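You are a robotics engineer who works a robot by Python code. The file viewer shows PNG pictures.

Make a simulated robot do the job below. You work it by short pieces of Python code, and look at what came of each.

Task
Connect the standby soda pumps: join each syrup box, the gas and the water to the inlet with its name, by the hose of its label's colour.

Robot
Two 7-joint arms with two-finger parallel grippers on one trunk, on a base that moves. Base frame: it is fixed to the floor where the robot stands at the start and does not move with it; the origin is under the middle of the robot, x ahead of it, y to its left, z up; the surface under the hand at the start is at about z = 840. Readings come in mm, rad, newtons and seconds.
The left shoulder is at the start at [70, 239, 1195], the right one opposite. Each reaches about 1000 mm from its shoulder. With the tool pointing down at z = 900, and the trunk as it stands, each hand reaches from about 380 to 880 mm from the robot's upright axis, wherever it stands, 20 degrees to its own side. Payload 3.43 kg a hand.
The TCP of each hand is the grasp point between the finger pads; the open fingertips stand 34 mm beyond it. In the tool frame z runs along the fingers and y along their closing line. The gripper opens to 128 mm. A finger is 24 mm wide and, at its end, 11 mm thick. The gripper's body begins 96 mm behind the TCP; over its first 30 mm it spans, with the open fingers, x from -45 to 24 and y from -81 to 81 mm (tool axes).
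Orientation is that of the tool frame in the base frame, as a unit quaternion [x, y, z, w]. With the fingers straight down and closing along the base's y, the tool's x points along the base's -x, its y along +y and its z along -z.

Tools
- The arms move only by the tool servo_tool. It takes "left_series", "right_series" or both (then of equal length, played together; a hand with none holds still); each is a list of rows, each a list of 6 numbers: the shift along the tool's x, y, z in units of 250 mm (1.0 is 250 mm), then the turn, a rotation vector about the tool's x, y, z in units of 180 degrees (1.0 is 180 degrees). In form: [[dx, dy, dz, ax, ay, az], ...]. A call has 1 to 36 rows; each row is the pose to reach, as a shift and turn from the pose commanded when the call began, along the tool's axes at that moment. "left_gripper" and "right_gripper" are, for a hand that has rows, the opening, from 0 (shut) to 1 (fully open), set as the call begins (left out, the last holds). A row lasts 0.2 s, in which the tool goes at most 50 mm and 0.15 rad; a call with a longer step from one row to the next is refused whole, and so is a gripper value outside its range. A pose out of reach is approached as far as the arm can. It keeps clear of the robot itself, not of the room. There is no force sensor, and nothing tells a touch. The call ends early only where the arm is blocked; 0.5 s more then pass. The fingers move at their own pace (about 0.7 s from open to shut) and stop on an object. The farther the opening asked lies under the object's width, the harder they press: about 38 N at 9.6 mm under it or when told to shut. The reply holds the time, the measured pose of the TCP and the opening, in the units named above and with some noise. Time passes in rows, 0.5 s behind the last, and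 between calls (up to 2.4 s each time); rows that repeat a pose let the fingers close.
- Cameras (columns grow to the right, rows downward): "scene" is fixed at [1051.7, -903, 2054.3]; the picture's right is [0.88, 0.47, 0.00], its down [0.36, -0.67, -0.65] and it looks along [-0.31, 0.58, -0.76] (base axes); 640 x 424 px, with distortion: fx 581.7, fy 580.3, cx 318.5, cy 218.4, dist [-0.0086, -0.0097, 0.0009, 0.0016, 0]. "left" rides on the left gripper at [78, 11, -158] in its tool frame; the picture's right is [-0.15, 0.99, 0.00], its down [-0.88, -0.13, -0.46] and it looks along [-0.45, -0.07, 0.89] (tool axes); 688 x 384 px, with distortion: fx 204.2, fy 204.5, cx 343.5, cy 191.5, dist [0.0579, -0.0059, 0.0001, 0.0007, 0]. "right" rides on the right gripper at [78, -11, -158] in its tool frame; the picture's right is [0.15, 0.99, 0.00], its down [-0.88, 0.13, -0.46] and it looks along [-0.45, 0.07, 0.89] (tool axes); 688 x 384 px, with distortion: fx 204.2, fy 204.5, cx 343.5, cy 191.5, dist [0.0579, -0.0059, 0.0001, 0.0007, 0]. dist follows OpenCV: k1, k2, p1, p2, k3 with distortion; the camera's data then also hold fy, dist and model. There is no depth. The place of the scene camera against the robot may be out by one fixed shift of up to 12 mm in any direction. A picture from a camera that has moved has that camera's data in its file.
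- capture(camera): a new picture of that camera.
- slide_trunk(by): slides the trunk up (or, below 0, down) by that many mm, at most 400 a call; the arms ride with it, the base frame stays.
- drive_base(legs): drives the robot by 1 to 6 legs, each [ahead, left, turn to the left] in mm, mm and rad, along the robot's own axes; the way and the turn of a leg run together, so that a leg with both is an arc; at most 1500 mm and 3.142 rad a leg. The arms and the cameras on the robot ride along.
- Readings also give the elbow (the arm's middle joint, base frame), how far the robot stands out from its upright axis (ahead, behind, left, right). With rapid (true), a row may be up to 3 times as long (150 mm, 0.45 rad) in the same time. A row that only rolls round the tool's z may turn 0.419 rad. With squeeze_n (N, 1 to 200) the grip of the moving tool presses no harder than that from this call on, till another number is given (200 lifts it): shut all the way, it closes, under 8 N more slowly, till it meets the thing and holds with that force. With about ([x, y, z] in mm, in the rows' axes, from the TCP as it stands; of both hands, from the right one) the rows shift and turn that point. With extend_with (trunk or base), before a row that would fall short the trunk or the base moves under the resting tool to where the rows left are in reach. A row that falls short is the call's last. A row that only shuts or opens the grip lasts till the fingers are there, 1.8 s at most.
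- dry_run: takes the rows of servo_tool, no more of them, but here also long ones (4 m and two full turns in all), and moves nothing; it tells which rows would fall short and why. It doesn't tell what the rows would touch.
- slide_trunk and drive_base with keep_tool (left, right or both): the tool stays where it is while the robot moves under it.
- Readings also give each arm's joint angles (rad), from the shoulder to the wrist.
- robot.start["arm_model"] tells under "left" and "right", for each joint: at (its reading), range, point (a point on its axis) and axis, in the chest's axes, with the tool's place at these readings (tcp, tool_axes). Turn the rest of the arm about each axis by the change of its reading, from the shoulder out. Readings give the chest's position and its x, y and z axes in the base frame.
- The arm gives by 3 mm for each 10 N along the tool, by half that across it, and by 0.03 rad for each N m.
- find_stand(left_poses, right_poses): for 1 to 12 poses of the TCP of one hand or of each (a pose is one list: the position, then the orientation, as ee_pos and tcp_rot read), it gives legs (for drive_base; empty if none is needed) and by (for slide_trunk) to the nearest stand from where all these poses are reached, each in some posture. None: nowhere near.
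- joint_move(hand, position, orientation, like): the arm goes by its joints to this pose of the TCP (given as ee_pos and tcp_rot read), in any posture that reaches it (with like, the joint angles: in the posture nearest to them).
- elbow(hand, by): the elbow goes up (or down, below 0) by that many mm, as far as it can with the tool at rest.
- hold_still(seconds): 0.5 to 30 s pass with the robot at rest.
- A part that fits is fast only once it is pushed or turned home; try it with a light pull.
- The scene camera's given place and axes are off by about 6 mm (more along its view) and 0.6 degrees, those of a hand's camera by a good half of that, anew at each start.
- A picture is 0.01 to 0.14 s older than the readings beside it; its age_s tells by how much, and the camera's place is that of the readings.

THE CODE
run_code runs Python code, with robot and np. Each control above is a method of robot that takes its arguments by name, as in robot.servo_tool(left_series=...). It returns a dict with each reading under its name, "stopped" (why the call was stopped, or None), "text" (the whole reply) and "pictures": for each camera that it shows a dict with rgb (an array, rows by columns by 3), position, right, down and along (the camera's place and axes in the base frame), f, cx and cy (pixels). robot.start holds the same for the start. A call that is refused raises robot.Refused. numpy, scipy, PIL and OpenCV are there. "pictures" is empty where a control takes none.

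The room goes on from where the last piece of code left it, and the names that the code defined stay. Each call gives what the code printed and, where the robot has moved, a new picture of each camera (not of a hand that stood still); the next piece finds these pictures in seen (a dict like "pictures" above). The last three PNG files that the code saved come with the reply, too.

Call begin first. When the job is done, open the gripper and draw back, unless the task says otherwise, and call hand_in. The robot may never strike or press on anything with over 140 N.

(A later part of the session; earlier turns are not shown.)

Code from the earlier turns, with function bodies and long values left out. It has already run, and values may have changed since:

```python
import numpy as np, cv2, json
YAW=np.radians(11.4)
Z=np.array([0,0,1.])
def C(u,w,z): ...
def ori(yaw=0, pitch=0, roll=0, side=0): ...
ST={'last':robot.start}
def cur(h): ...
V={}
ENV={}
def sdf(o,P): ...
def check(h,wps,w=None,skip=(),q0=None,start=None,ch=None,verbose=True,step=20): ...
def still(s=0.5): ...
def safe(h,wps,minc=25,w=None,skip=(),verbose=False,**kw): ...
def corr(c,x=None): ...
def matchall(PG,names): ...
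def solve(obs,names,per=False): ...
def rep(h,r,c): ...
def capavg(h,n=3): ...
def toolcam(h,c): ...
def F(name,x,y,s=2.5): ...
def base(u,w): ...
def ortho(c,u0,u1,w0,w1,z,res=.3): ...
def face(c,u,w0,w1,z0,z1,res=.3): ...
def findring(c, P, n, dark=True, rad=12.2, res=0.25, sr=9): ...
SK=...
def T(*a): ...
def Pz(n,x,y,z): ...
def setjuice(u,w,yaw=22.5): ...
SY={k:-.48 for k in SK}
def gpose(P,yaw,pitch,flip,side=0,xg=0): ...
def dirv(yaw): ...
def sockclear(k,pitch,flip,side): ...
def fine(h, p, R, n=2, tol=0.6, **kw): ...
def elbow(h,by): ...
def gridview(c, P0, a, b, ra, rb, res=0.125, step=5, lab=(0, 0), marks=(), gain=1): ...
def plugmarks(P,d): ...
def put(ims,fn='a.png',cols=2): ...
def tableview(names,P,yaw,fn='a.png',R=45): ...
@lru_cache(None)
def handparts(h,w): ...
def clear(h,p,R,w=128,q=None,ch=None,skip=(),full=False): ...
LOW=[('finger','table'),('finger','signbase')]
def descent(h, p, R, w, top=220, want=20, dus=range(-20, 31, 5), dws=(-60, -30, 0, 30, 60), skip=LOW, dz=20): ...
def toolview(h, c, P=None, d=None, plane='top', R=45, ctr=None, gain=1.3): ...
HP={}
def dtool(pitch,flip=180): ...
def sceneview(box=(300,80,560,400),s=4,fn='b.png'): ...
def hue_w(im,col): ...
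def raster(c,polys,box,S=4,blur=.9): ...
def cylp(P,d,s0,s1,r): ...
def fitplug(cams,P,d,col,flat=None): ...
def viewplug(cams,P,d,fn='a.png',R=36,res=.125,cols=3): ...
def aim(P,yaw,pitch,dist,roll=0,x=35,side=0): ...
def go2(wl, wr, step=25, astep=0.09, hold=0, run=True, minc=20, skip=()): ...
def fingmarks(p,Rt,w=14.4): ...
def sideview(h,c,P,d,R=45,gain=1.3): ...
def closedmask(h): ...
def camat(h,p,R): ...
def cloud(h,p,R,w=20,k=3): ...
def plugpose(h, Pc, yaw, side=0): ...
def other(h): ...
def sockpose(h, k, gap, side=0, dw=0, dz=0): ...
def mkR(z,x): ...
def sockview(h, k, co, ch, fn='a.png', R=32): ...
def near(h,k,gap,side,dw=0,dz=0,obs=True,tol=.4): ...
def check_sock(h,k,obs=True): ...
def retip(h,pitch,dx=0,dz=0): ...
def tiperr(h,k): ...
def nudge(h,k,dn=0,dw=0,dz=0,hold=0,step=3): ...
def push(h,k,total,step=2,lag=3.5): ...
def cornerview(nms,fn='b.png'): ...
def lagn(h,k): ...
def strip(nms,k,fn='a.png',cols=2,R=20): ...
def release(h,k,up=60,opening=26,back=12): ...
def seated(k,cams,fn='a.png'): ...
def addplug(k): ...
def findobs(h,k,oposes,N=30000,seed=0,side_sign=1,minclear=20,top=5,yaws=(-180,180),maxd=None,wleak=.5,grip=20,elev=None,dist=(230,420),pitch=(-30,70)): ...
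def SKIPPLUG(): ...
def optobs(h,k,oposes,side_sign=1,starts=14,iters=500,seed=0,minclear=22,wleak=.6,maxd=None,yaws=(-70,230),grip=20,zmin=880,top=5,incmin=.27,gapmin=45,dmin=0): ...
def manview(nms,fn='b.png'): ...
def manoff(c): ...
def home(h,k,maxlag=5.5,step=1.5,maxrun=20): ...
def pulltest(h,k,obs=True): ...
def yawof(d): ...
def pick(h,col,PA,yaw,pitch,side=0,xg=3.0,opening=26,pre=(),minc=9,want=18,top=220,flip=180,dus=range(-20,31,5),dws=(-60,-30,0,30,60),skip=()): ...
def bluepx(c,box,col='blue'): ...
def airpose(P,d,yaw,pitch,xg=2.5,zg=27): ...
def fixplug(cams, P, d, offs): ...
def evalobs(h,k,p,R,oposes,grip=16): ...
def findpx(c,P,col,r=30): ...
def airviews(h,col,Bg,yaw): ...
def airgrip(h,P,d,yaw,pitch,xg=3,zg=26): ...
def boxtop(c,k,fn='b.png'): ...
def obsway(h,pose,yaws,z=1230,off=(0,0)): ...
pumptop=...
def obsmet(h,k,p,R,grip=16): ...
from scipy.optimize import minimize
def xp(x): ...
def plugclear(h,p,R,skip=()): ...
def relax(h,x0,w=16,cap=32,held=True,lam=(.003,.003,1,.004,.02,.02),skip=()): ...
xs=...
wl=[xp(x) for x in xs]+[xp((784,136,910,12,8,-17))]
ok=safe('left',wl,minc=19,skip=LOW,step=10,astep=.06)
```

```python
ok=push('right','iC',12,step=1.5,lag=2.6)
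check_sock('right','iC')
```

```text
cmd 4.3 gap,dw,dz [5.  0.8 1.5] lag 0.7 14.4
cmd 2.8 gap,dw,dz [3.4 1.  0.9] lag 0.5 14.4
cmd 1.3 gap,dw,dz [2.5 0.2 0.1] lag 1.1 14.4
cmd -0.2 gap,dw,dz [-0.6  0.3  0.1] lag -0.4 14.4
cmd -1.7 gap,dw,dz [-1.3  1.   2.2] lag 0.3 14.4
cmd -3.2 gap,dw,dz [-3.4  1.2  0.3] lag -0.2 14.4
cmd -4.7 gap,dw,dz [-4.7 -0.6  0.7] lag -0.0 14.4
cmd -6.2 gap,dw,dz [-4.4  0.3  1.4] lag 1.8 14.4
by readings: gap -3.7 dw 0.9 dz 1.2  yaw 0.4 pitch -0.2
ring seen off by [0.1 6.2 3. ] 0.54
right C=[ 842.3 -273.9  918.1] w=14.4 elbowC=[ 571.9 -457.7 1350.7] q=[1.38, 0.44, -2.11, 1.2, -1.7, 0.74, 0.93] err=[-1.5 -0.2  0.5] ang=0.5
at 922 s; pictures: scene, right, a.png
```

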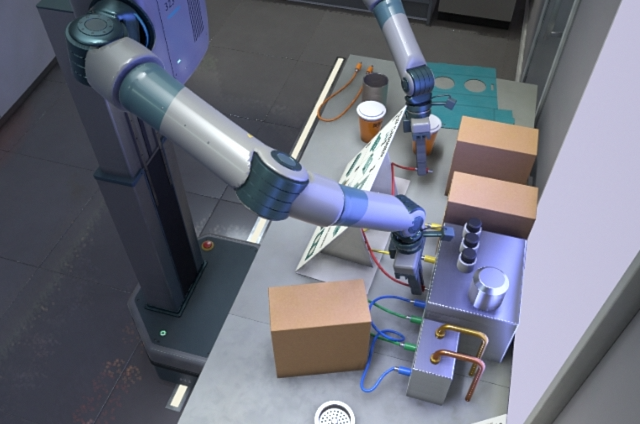

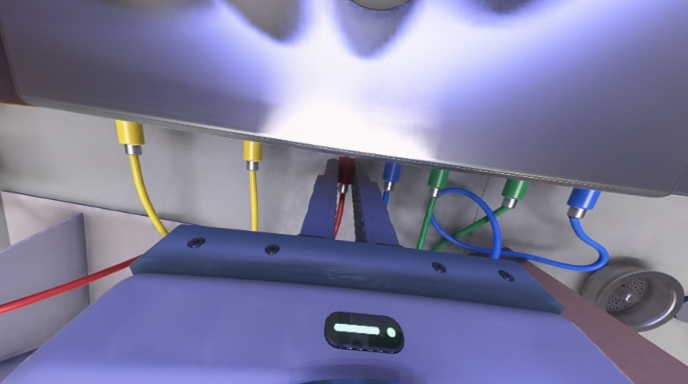

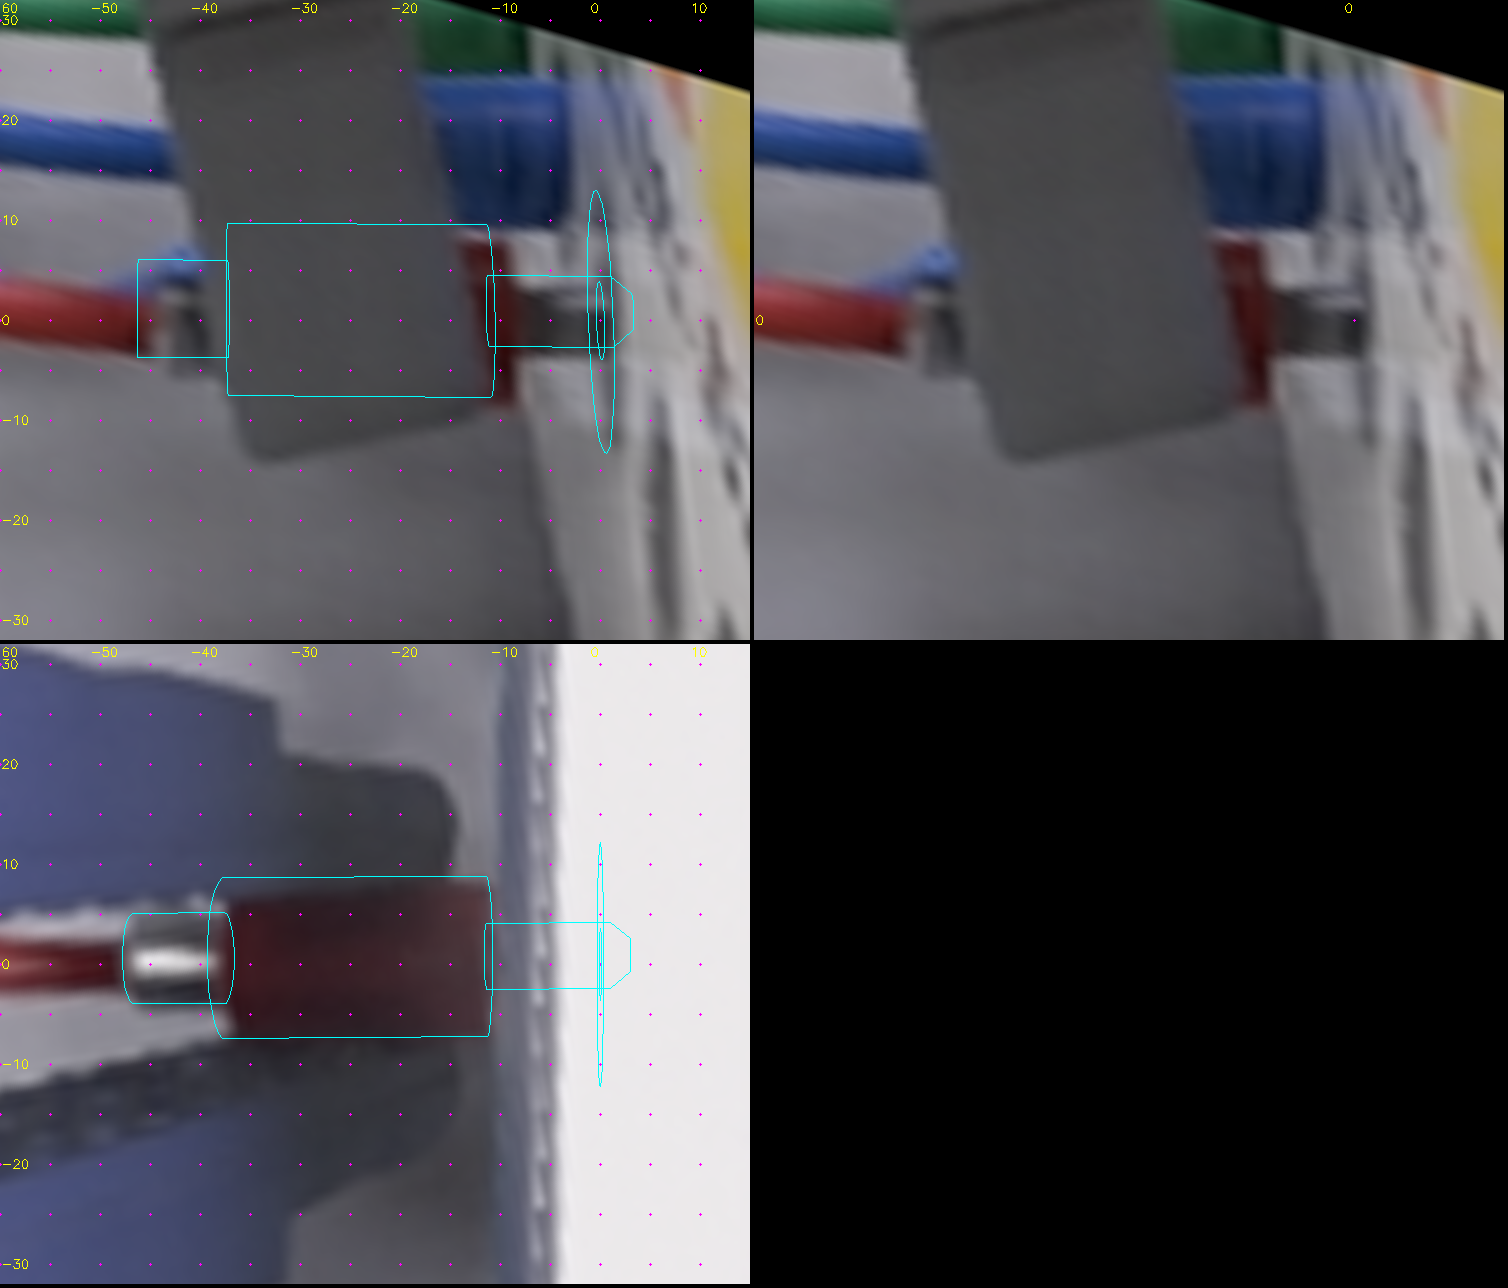

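```python
home('right','iC');check_sock('right','iC')
```

```text
gap,dw,dz [-7.2 -0.1  1. ] lag 0.1
gap,dw,dz [-7.6  0.1  1.1] lag 1.3
gap,dw,dz [-8.7 -0.5  0.9] lag 1.6
gap,dw,dz [-10.1   1.2   1. ] lag 1.6
gap,dw,dz [-10.3   1.2   0.8] lag 2.8
gap,dw,dz [-10.6   0.1   0.8] lag 4.0
gap,dw,dz [-14.1  -0.2   1.4] lag 2.1
gap,dw,dz [-14.6  -0.2   1.5] lag 3.0
gap,dw,dz [-14.    0.8   1.2] lag 5.1
gap,dw,dz [-14.1   0.8   1.2] lag 6.5
by readings: gap -13.9 dw 0.1 dz 0.8  yaw 0.5 pitch -0.9
ring seen off by [-0.  -0.7  3.1] 0.5
right C=[ 852.3 -273.7  918.4] w=14.4 elbowC=[ 573.1 -448.5 1345. ] q=[1.36, 0.42, -2.08, 1.12, -1.63, 0.76, 0.84] err=[-6.5  0.2  0.8] ang=1.1
at 927 s; pictures: scene, right, a.png
```

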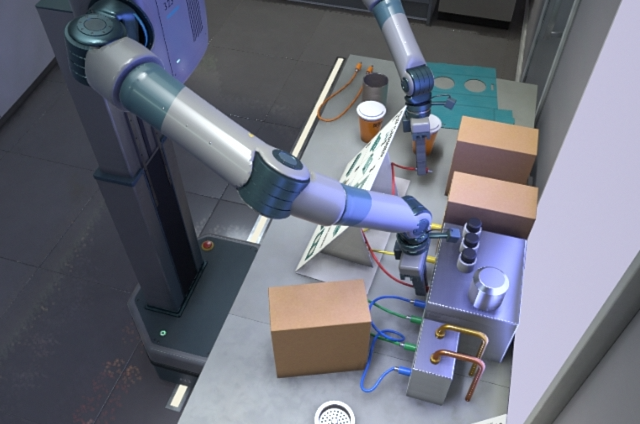

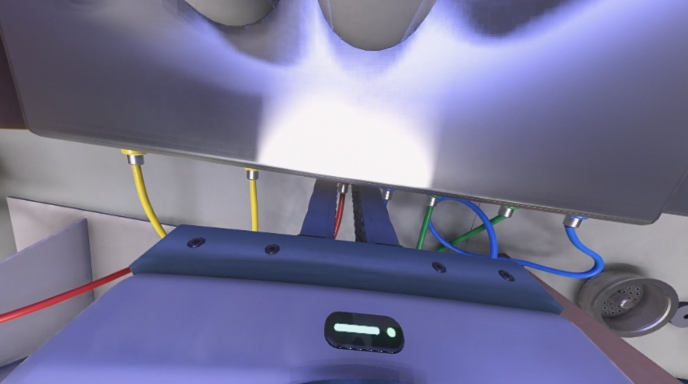

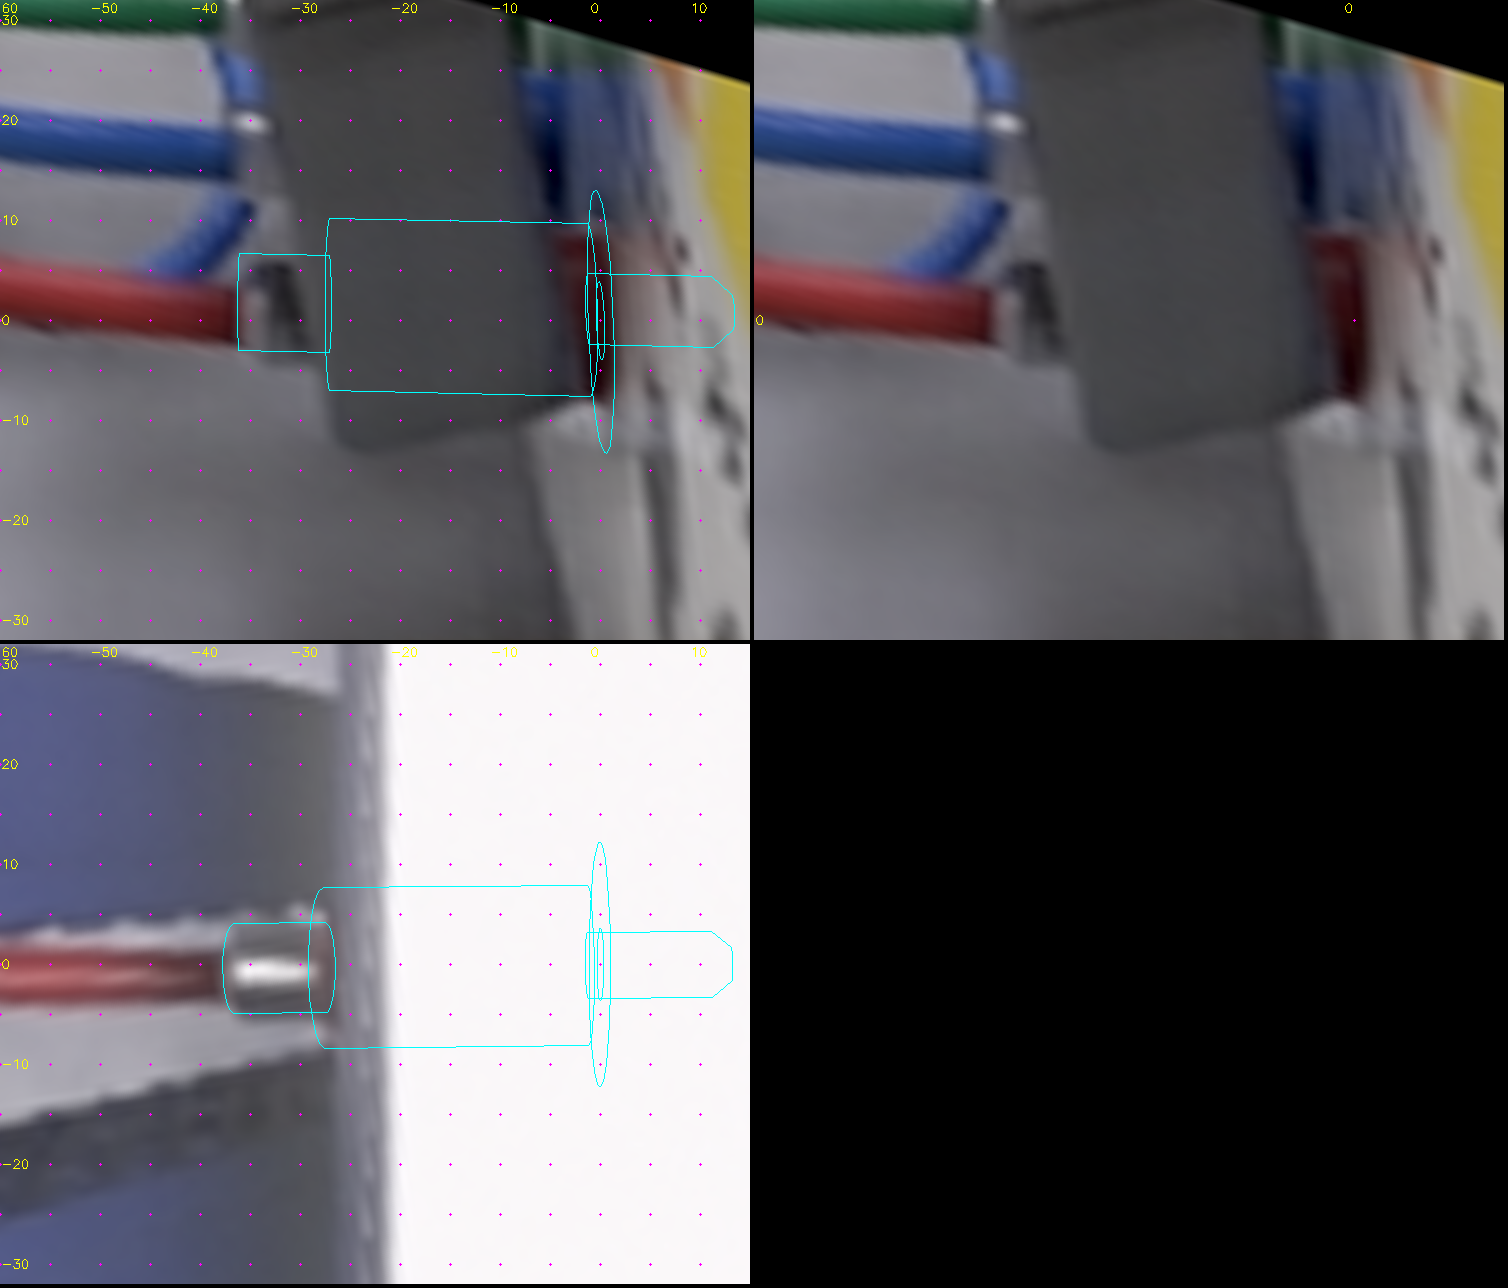

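```python
pulltest('right','iC')
```

```text
pull: moved 0.0 lag -2.0
back [-13.9   0.7   1.2] 1.2117008784163106
at 929 s; pictures: scene, b.png
```

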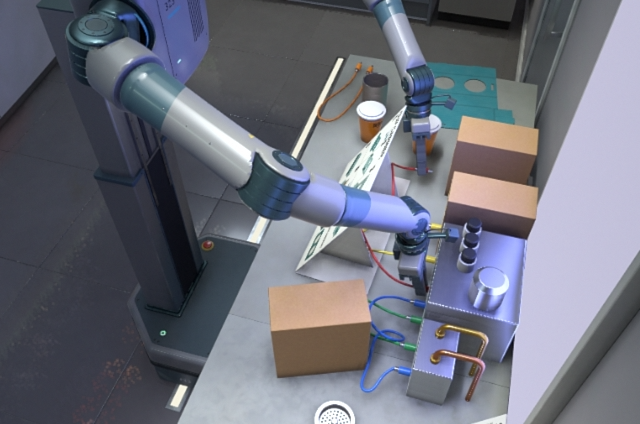

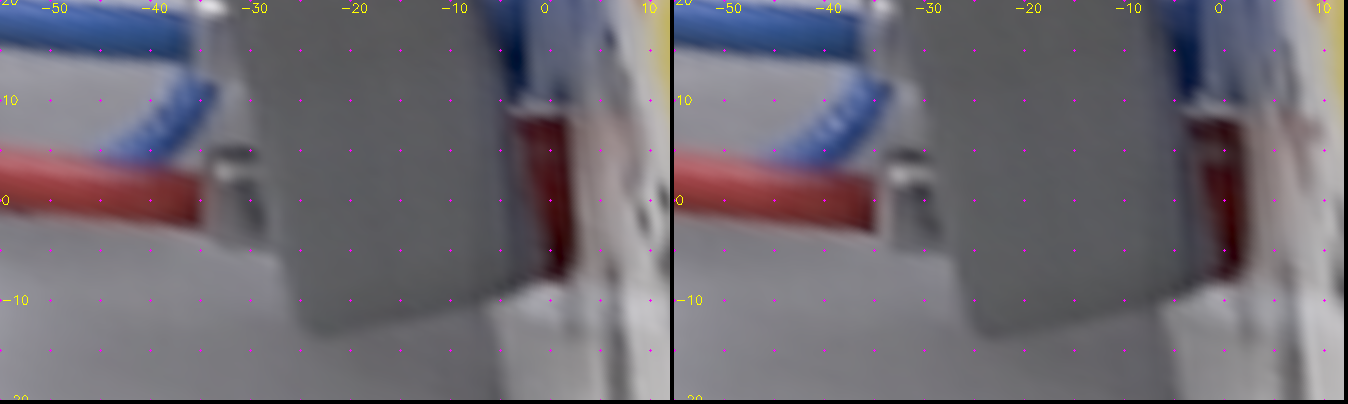

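```python
release('right','iC',up=70,back=10);addplug('iC')
for sd in(-8,-10,-12,-14):
    print(sd,[clear('left',*sockpose('left','cola',g,sd),16,skip=LOW) for g in(30,14,-15)])
op=[sockpose('left','cola',g,-12) for g in(14,-15)]
cands=optobs2('right','cola',op,side_sign=-1,yaws=(-70,170),incmin=.08,minclear=22,starts=12,iters=400,zmin=920)
```

```text
right C=[ 825.9 -278.2  986.5] w=26.8 elbowC=[ 566.  -491.4 1404.3] q=[1.51, 0.53, -2.13, 1.42, -1.73, 0.81, 1.04] err=[ 1.6 -1.1  0.8] ang=0.5
-8 [(16.6, 'wrist', 'sign'), (22.0, 'wrist', 'sign'), (4.1, 'finger', 'cola')]
-10 [(23.2, 'wrist', 'sign'), (28.2, 'wrist', 'sign'), (4.1, 'finger', 'cola')]
-12 [(27.8, 'body', 'cup2'), (27.8, 'body', 'cup2'), (4.1, 'finger', 'cola')]
-14 [(24.7, 'body', 'cup2'), (24.7, 'body', 'cup2'), (4.1, 'finger', 'cola')]
0 f 1.23 sz 0.86 leak 0.51 inc 0.10 [ 809.1 -275.6  951.8] ypS [23. 29. 15.] cam [ 812.1 -310.  1124.6] (22.1, 'finger', 'plug_iC') ik 0.00 357 [118.  10.] [1.4, 0.7, -2.2, 1.5, -1.8, 0.3, 0.7]
1 f 1.26 sz 0.73 leak 0.89 inc 0.16 [ 731.5 -114.5  975.8] ypS [109.  38.  25.] cam [ 803.1 -131.7 1135.9] (23.8, 'body', 'tonic') ik 0.00 206 [598.  10.] [1.2, 0.3, -1.7, 0.8, -0.9, 1.4, -1.4]
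2 f 1.27 sz 0.88 leak 0.65 inc 0.23 [ 805.7 -196.9  953.9] ypS [150.  16.  -8.] cam [ 762.5 -212.8 1124.1] (25.5, 'body', 'pump') ik 0.00 274 [599. 110.] [1.3, 0.4, -1.8, 1.0, -1.2, 1.1, -2.1]
3 f 1.33 sz 0.84 leak 0.81 inc 0.30 [ 748.7 -139.   952.2] ypS [163.  25.   1.] cam [ 744.8 -148.  1128.2] (29.0, 'body', 'tonic') ik 0.00 194 [598. 244.] [1.3, 0.2, -1.8, 0.8, -1.2, 1.4, -2.2]
4 f 1.34 sz 0.78 leak 0.93 inc 0.34 [ 742.8 -116.7  953.3] ypS [170.  24.   6.] cam [ 739.  -110.  1129.4] (29.1, 'body', 'tonic') ik 0.00 158 [599. 288.] [1.3, 0.1, -1.9, 0.8, -1.3, 1.5, -2.3]
at 933 s; pictures: scene, right
```

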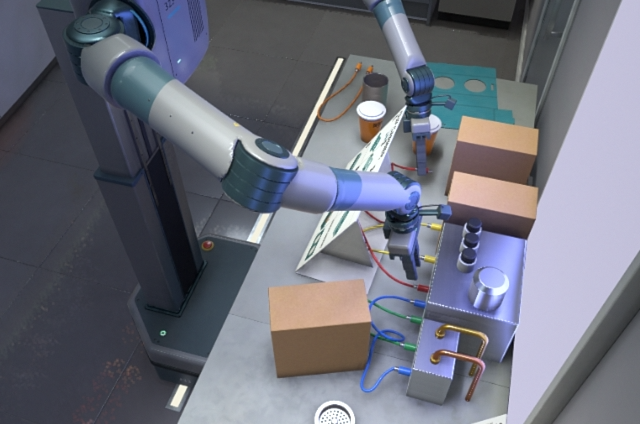

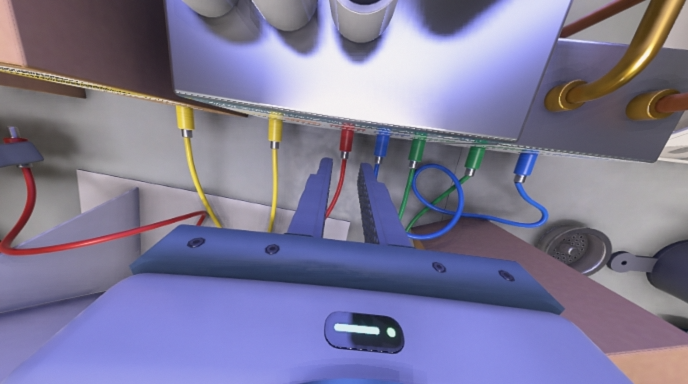

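```python
def rsearch(h,k,lo,hi,n=8000,inc=.1,minc=20,top=8,w=27,wl=.6,seed=0):
    rng=np.random.default_rng(seed);res=[]
    for i in range(n):
        x=rng.uniform(lo,hi);m=obsmet(h,k,*xp(x))
        if m[2]<inc or m[3]<12: continue
        res.append((m[0]*(1+wl*m[1]),x,m))
    res.sort(key=lambda r:r[0]);out=[]
    for s,x,m in res[:1200]:
        cl=clear(h,*xp(x),w)
        if cl[0]>minc:
            print(np.round(x).tolist(),np.round(m,2).tolist(),cl);out.append(x)
            if len(out)>=top: break
    return out
o=rsearch('right','cola',(760,-280,935,-45,-5,-10),(820,-110,990,25,25,25),inc=.12)
t=sockpose('left','cola',16,-12)
print(check('left',[t],skip=LOW))
```

```text
[811.1 150.  913.1] (24.7, 'body', 'cup2') ikerr 0.000 [1.27, 0.56, -1.92, 1.3, 1.37, -0.7, -2.27]
((24.7, 'body', 'cup2'), np.float64(2.2216162516044425e-13), array([ 1.3,  0.6, -1.9,  1.3,  1.4, -0.7, -2.3]))
at 933 s; pictures: none, as the robot has not moved
```

```python
o=rsearch('right','cola',(740,-280,925,-45,-5,-10),(820,-90,990,35,30,25),inc=.08,n=12000)
print()
o2=rsearch('right','cola',(740,-240,935,110,0,-20),(820,-90,990,170,30,25),inc=.12,n=6000)
```

```text
[813.0, -204.0, 967.0, 12.0, 23.0, 7.0] [0.76, 0.71, 0.09, 34.0] (22.2, 'flange', 'sign')
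[816.0, -191.0, 974.0, -15.0, 22.0, 3.0] [0.78, 0.77, 0.09, 44.0] (20.1, 'flange', 'sign')
[815.0, -278.0, 976.0, -10.0, 23.0, 13.0] [0.97, 0.57, 0.09, 66.0] (20.1, 'flange', 'sign')
[814.0, -125.0, 970.0, 5.0, 19.0, 1.0] [0.86, 0.97, 0.09, 69.0] (21.3, 'body', 'sign')

[764.0, -227.0, 985.0, 119.0, 4.0, 18.0] [0.02, 0.85, 0.24, 24.17] (28.9, 'body', 'sign')
[743.0, -174.0, 962.0, 129.0, 30.0, 10.0] [0.58, 0.77, 0.24, 12.0] (21.4, 'finger', 'supR')
[794.0, -233.0, 945.0, 147.0, 13.0, -6.0] [0.66, 0.58, 0.26, 13.0] (20.7, 'cam', 'sign')
[773.0, -189.0, 941.0, 151.0, 21.0, 0.0] [0.64, 0.67, 0.25, 17.0] (22.0, 'body', 'pump')
[757.0, -189.0, 963.0, 139.0, 22.0, 4.0] [0.63, 0.76, 0.27, 14.0] (22.9, 'finger', 'supR')
[767.0, -176.0, 957.0, 137.0, 23.0, 4.0] [0.64, 0.76, 0.25, 29.0] (27.1, 'body', 'pump')
[750.0, -141.0, 945.0, 127.0, 21.0, 2.0] [0.63, 0.82, 0.33, 13.0] (20.9, 'body', 'sign')
[762.0, -173.0, 955.0, 135.0, 22.0, 2.0] [0.65, 0.76, 0.27, 32.0] (33.4, 'body', 'pump')
at 933 s; pictures: none, as the robot has not moved
```

```python
pose=xp((768,-178,964,136,22,3))
print(obsmet('right','cola',*pose),clear('right',*pose,27))
p0,R_=cur('right')
wr=[(C(825,-280,1120),ori(0,10,180)),(C(815,-250,1220),ori(20,8,180)),(C(810,-220,1230),ori(80,8,180)),(C(800,-200,1230),ori(150,14,180))]
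xs=[relax('right',x,w=27,held=False) for x in [(800,-195,1100,155,16,0),(795,-190,1050,155,16,0),(785,-185,1010,148,18,2),(775,-180,985,140,20,3)]]
for x in xs: print(x.round())
wr+=[xp(x) for x in xs]+[pose]
print(check('right',wr,skip=LOW))
```

```text
(np.float64(0.6759851421388843), np.float64(0.7829366128194672), np.float64(0.249398830385486), 33.0) (34.8, 'body', 'pump')
[ 800. -195. 1100.  155.   16.    0.]
[ 795. -190. 1050.  155.   16.    0.]
[ 785. -185. 1010.  148.   18.    2.]
[ 775. -180.  985.  140.   20.    3.]
   [ 825. -280. 1120.] (31.4, 'finger', 'pump') ikerr 0.000 [1.73, 0.56, -2.09, 1.52, -1.56, 1.05, 0.97]
   [ 815. -250. 1220.] (62.1, 'finger', 'sign') ikerr 0.000 [1.85, 0.56, -2.0, 1.55, -1.4, 1.19, 0.59]
   [ 810. -220. 1230.] (92.1, 'finger', 'sign') ikerr 0.000 [1.78, 0.54, -1.87, 1.45, -1.3, 1.29, -0.52]
   [ 800. -200. 1230.] (91.6, 'finger', 'sign') ikerr 0.000 [1.68, 0.43, -1.73, 1.23, -1.2, 1.56, -1.83]
   [ 800. -195. 1100.] (60.3, 'finger', 'tonic') ikerr 0.000 [1.5, 0.37, -1.78, 1.12, -1.27, 1.44, -1.99]
   [ 795. -190. 1050.] (61.0, 'body', 'heads') ikerr 0.000 [1.43, 0.35, -1.79, 1.08, -1.3, 1.38, -2.01]
   [ 785. -185. 1010.] (51.6, 'body', 'tonic') ikerr 0.000 [1.37, 0.33, -1.8, 1.03, -1.29, 1.35, -1.92]
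   [ 775. -180.  985.] (40.1, 'body', 'tonic') ikerr 0.000 [1.33, 0.33, -1.8, 1.02, -1.26, 1.3, -1.81]
   [ 768. -178.  964.] (34.8, 'body', 'pump') ikerr 0.000 [1.29, 0.34, -1.79, 1.0, -1.24, 1.27, -1.78]
((31.4, 'finger', 'pump'), np.float64(1.3770012135421064e-13), array([ 1.3,  0.3, -1.8,  1. , -1.2,  1.3, -1.8]))
at 933 s; pictures: none, as the robot has not moved
```

```python
ok=safe('right',wr,minc=22,skip=LOW,step=25,astep=.12)
if ok:
    ok=safe('left',[t],minc=20,skip=LOW,step=8,astep=.05)
if ok:
    near('left','cola',14,-12);boxtop(V['ch'],'cola')
```

```text
right C=[ 770.3 -178.1  963.2] w=26.8 elbowC=[ 578.  -410.  1321.6] q=[1.28, 0.34, -1.78, 1.0, -1.25, 1.27, -1.79] err=[ 2.3 -0.1 -0.8] ang=0.4
left C=[812.3 152.7 913. ] w=14.6 elbowC=[ 535.   385.2 1323.4] q=[1.27, 0.56, -1.93, 1.31, 1.36, -0.69, -2.25] err=[ 1.2  2.6 -0.1] ang=0.4
by readings: gap 13.7 dw -0.3 dz 1.1  yaw -0.0 pitch 0.1
ring seen off by [-0.  -4.4  2.5] 0.93
left C=[813.5 149.6 914.5] w=14.6 elbowC=[ 531.3  381.1 1322.4] q=[1.27, 0.56, -1.92, 1.3, 1.38, -0.69, -2.28] err=[ 0.4 -0.5  1.4] ang=0.4
at 949 s; pictures: scene, right, left, a.png, b.png
```

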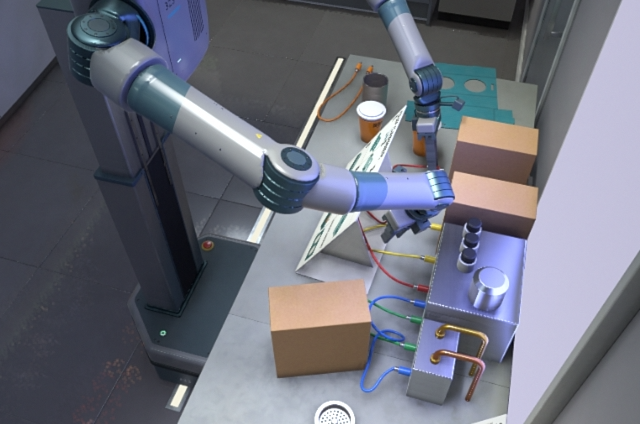

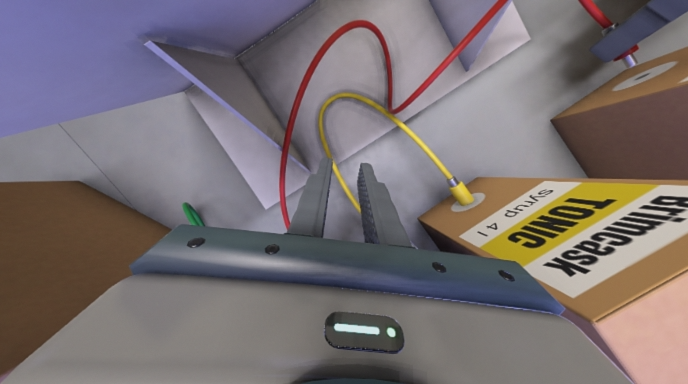

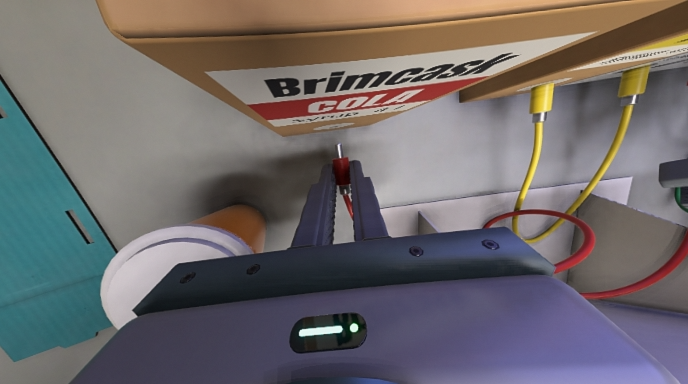

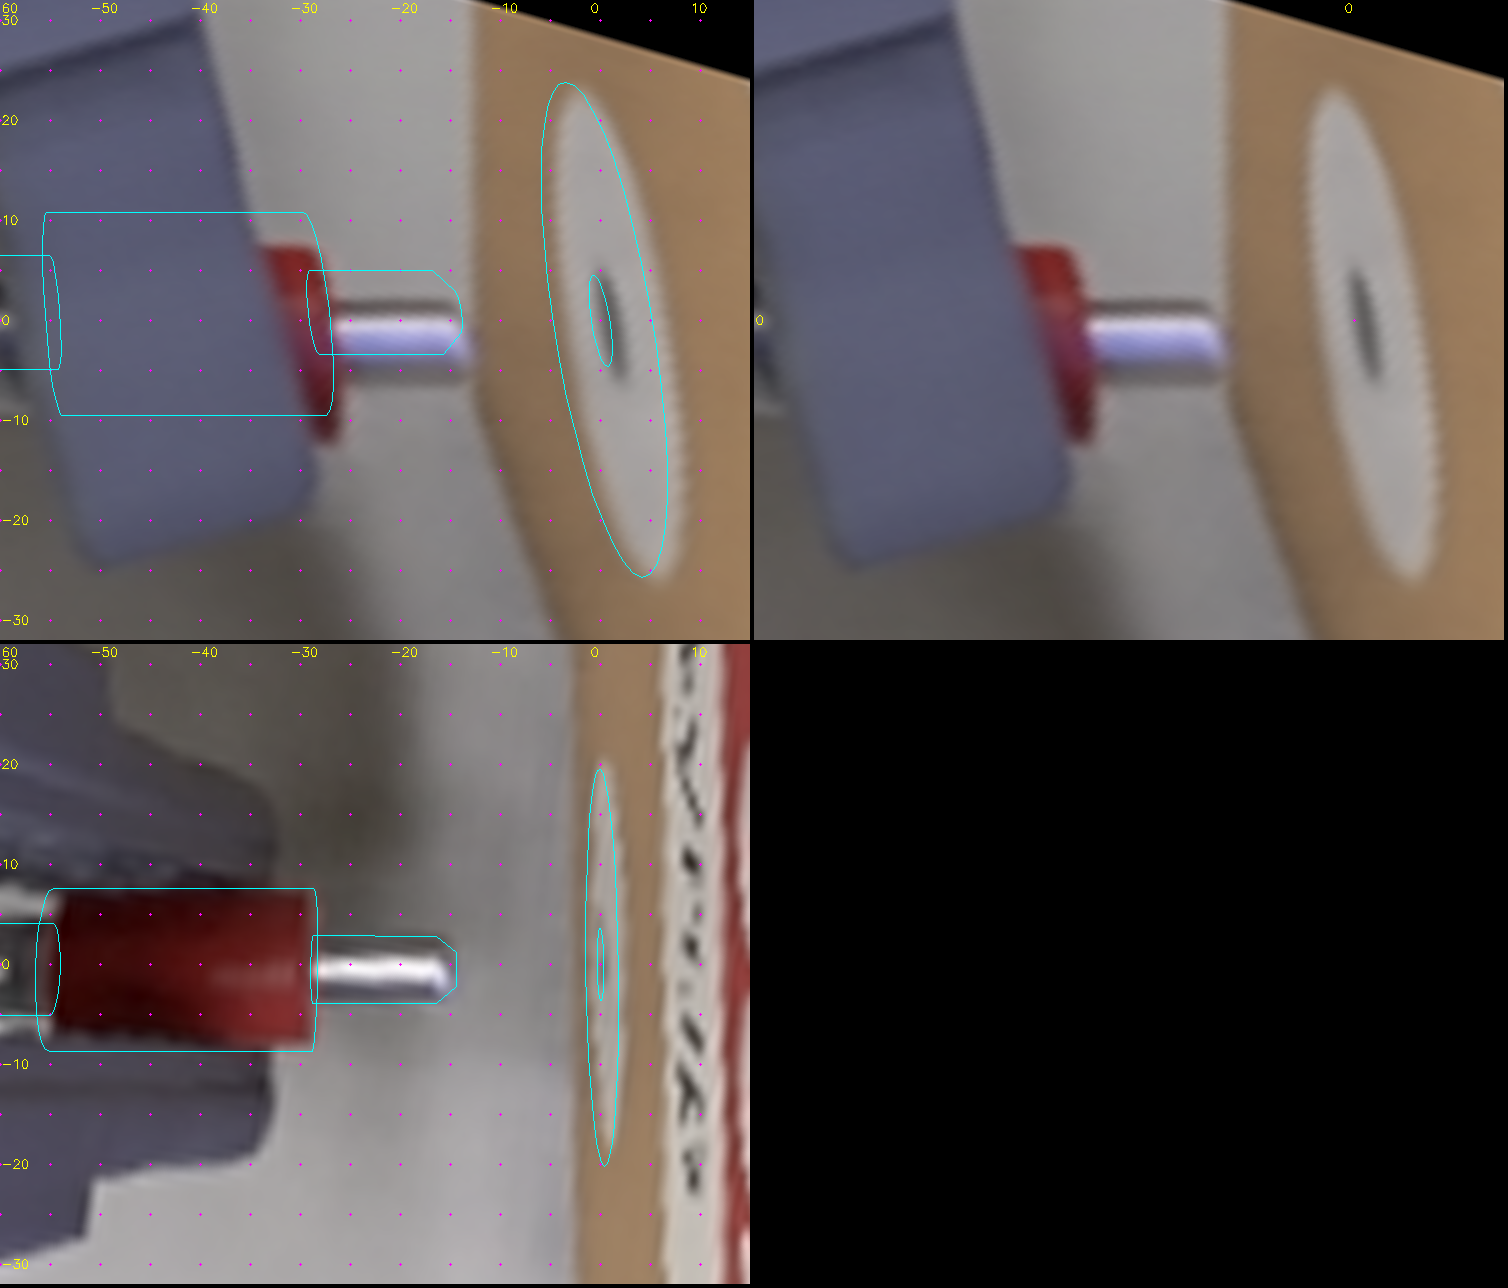

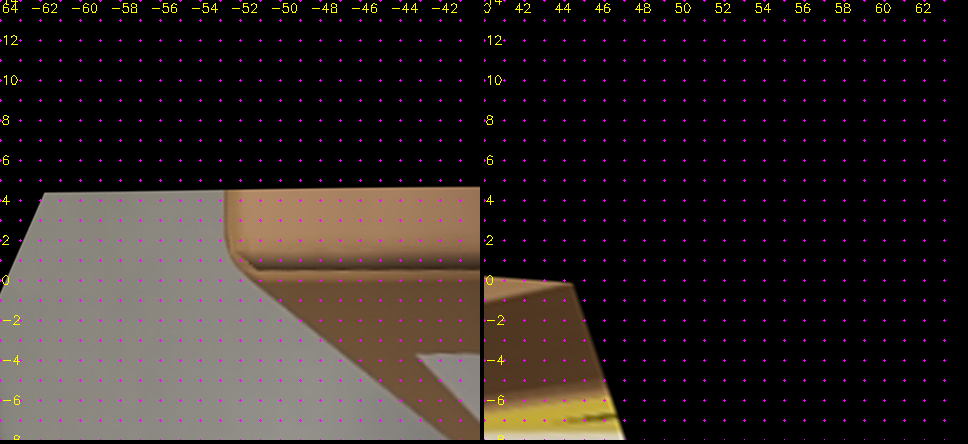

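```python
near('left','cola',3,-12,0.6,2.0)
```

```text
by readings: gap 4.7 dw 1.4 dz 1.0  yaw -0.1 pitch -0.3
ring seen off by [-0.1 -4.9  2.4] 0.87
left C=[823.2 151.5 913.8] w=14.6 elbowC=[ 536.3  375.7 1322. ] q=[1.27, 0.54, -1.91, 1.25, 1.42, -0.71, -2.33] err=[-1.   1.  -1.3] ang=0.4
at 952 s; pictures: scene, left, a.png
```

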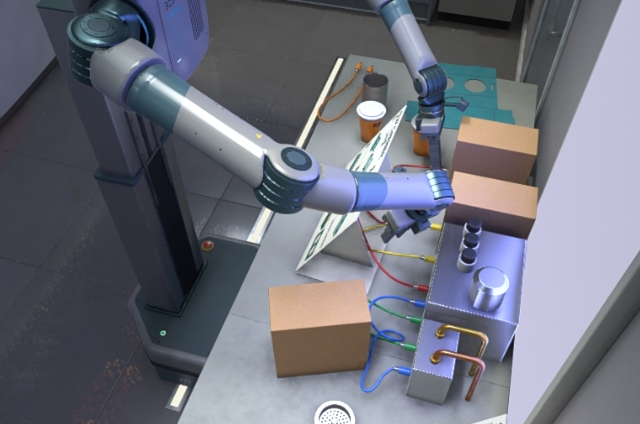

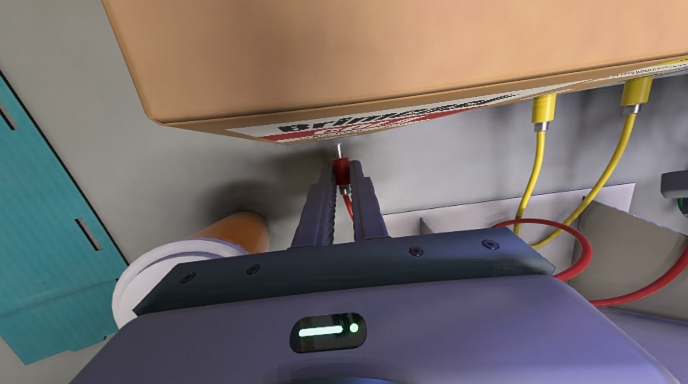

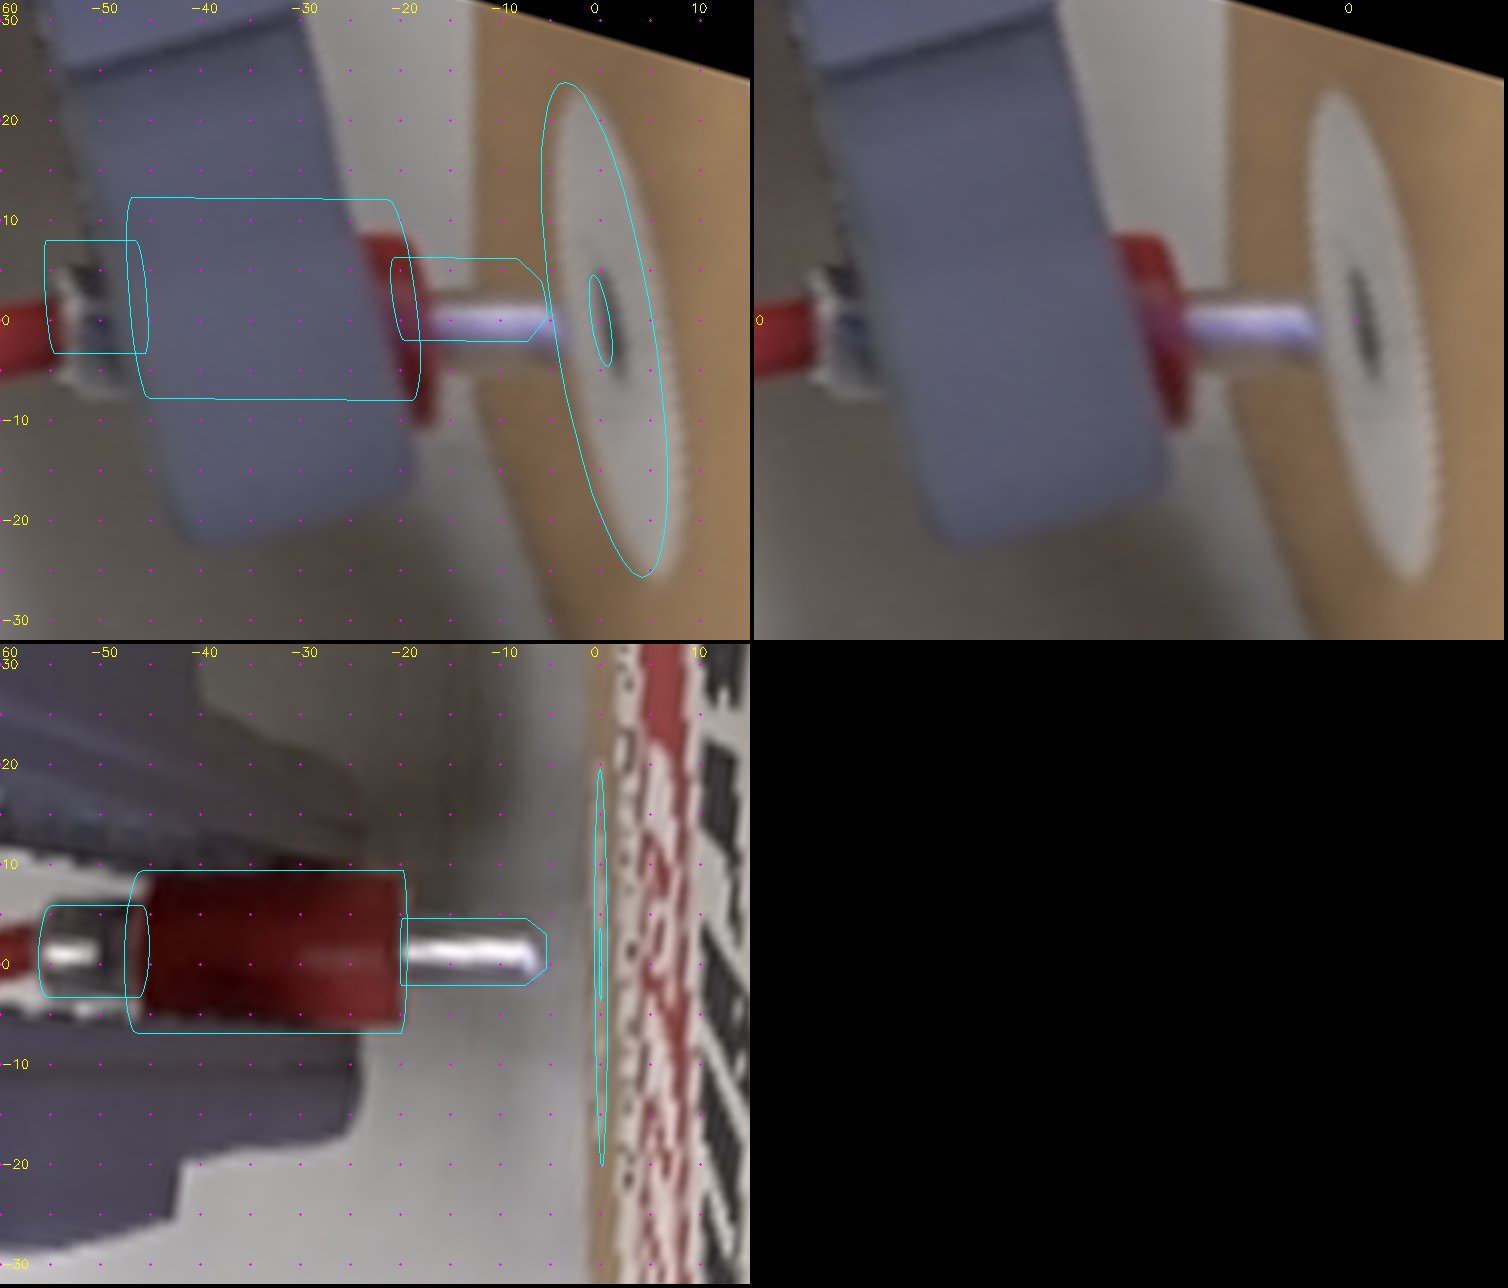

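```python
nudge('left','cola',0,-0.3,0.8,hold=1)
ok=push('left','cola',10.5,step=1.5,lag=2.8)
check_sock('left','cola')
```

```text
cmd 1.0 gap,dw,dz [1.3 1.2 0.9] lag 0.3 14.6
cmd -0.5 gap,dw,dz [0.9 1.4 0.6] lag 1.4 14.6
cmd -2.0 gap,dw,dz [-1.   0.3  0.7] lag 0.9 14.6
cmd -3.5 gap,dw,dz [-2.8  0.2  1.6] lag 0.6 14.6
cmd -5.0 gap,dw,dz [-3.   0.3  1.6] lag 2.0 14.6
cmd -6.5 gap,dw,dz [-5.9  2.3  0.7] lag 0.6 14.6
cmd -8.0 gap,dw,dz [-6.   2.3  0.7] lag 2.0 14.6
by readings: gap -5.4 dw 1.4 dz 1.0  yaw 0.5 pitch -0.1
ring seen off by [-0.1 -5.4  2.6] 0.74
left C=[833.1 151.7 913.9] w=14.6 elbowC=[ 538.9  371.5 1318.2] q=[1.26, 0.52, -1.9, 1.22, 1.43, -0.71, -2.35] err=[-1.5  1.6 -2. ] ang=0.5
at 956 s; pictures: scene, left, a.png
```

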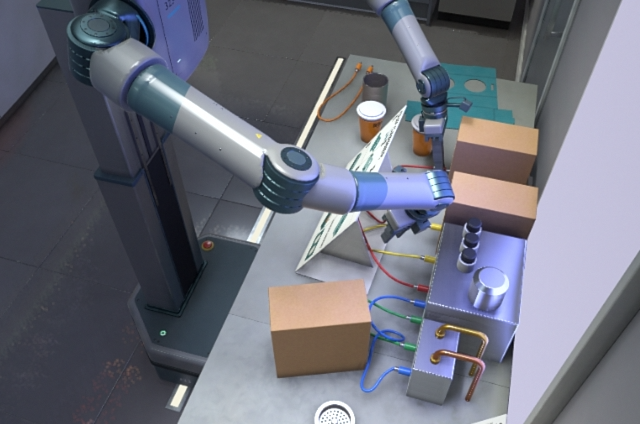

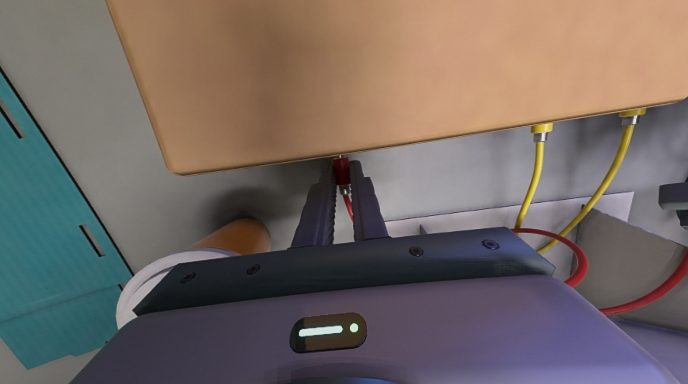

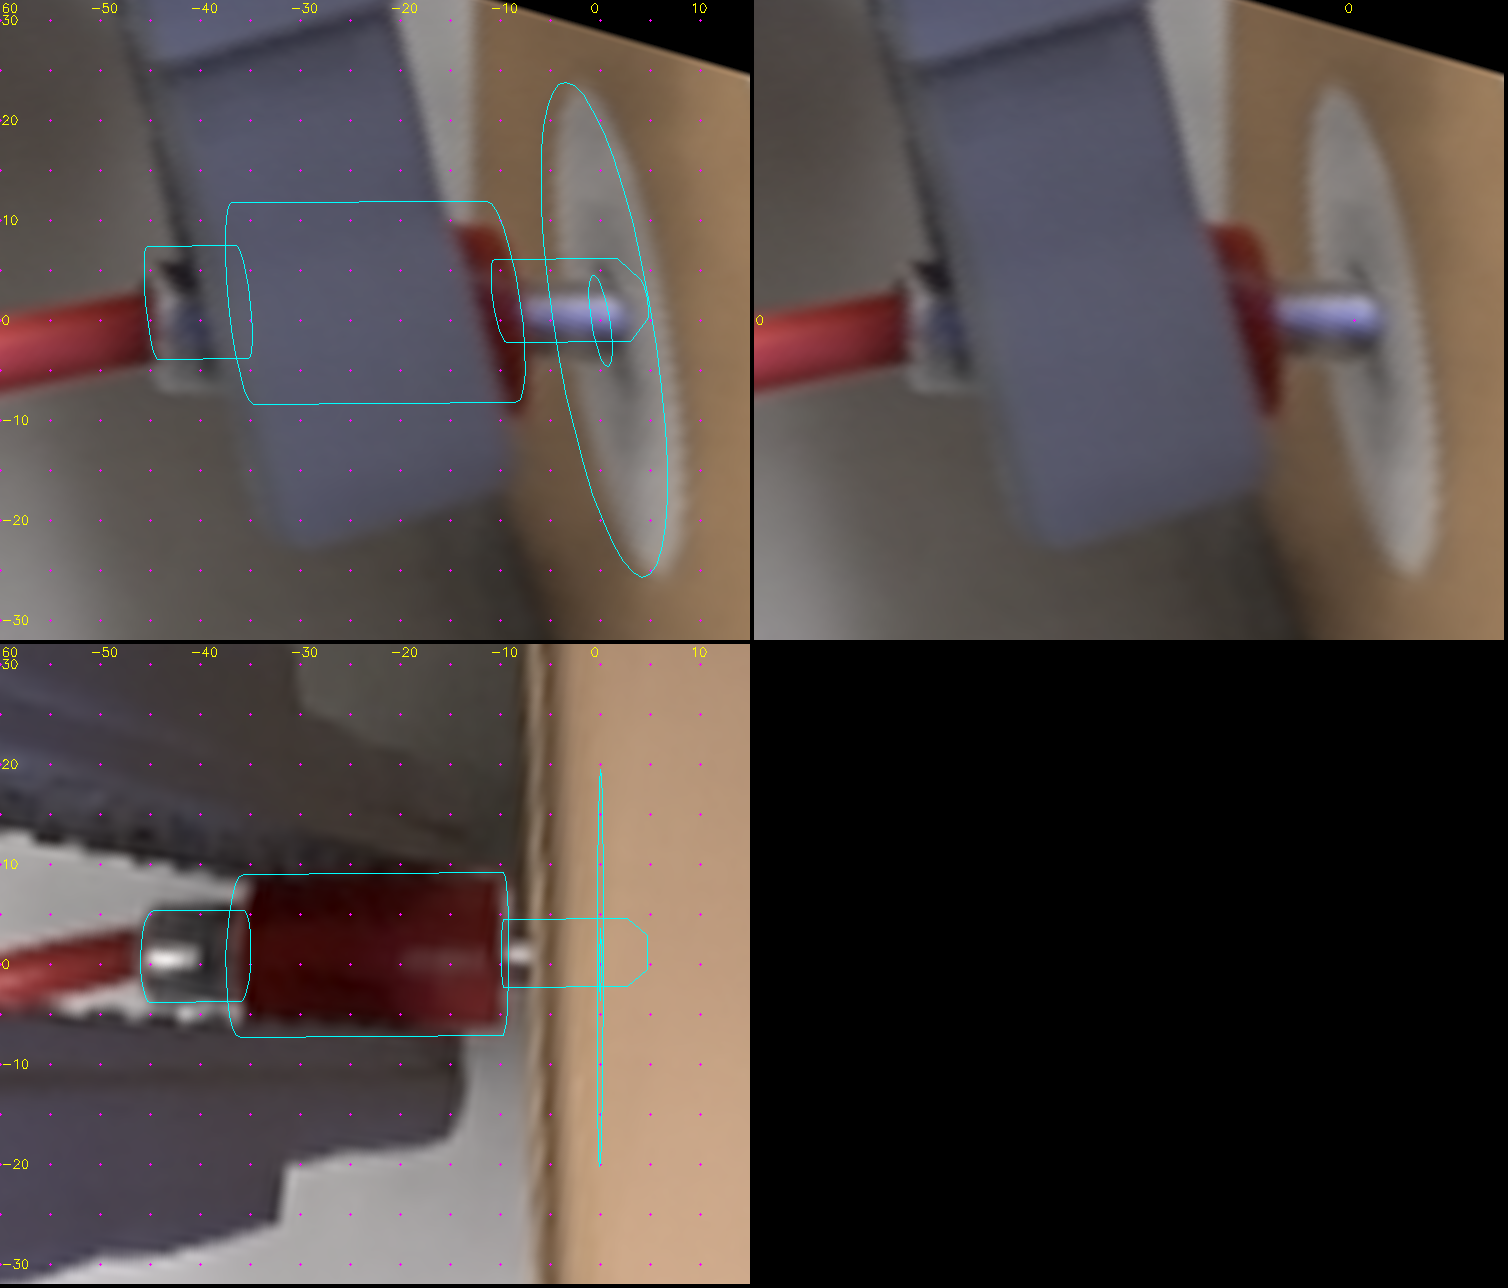

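```python
home('left','cola',maxrun=16.5);check_sock('left','cola')
```

```text
gap,dw,dz [-7.8  0.3  0.7] lag 1.2
gap,dw,dz [-8.3  0.4  0.7] lag 2.2
gap,dw,dz [-9.6  0.6  1.9] lag 2.4
gap,dw,dz [-10.    0.6   2. ] lag 3.4
gap,dw,dz [-10.1   1.    1.2] lag 4.8
gap,dw,dz [-11.3   1.    2. ] lag 5.1
gap,dw,dz [-11.3   0.6   1. ] lag 6.4
by readings: gap -11.6 dw 0.2 dz 1.7  yaw 0.2 pitch -0.6
ring seen off by [-0.  -2.   0.6] 0.5
left C=[838.7 150.1 914.5] w=14.6 elbowC=[ 542.1  362.5 1316.7] q=[1.25, 0.51, -1.88, 1.16, 1.48, -0.73, -2.41] err=[-6.4  0.1 -1.4] ang=0.7
at 959 s; pictures: scene, left, a.png
```

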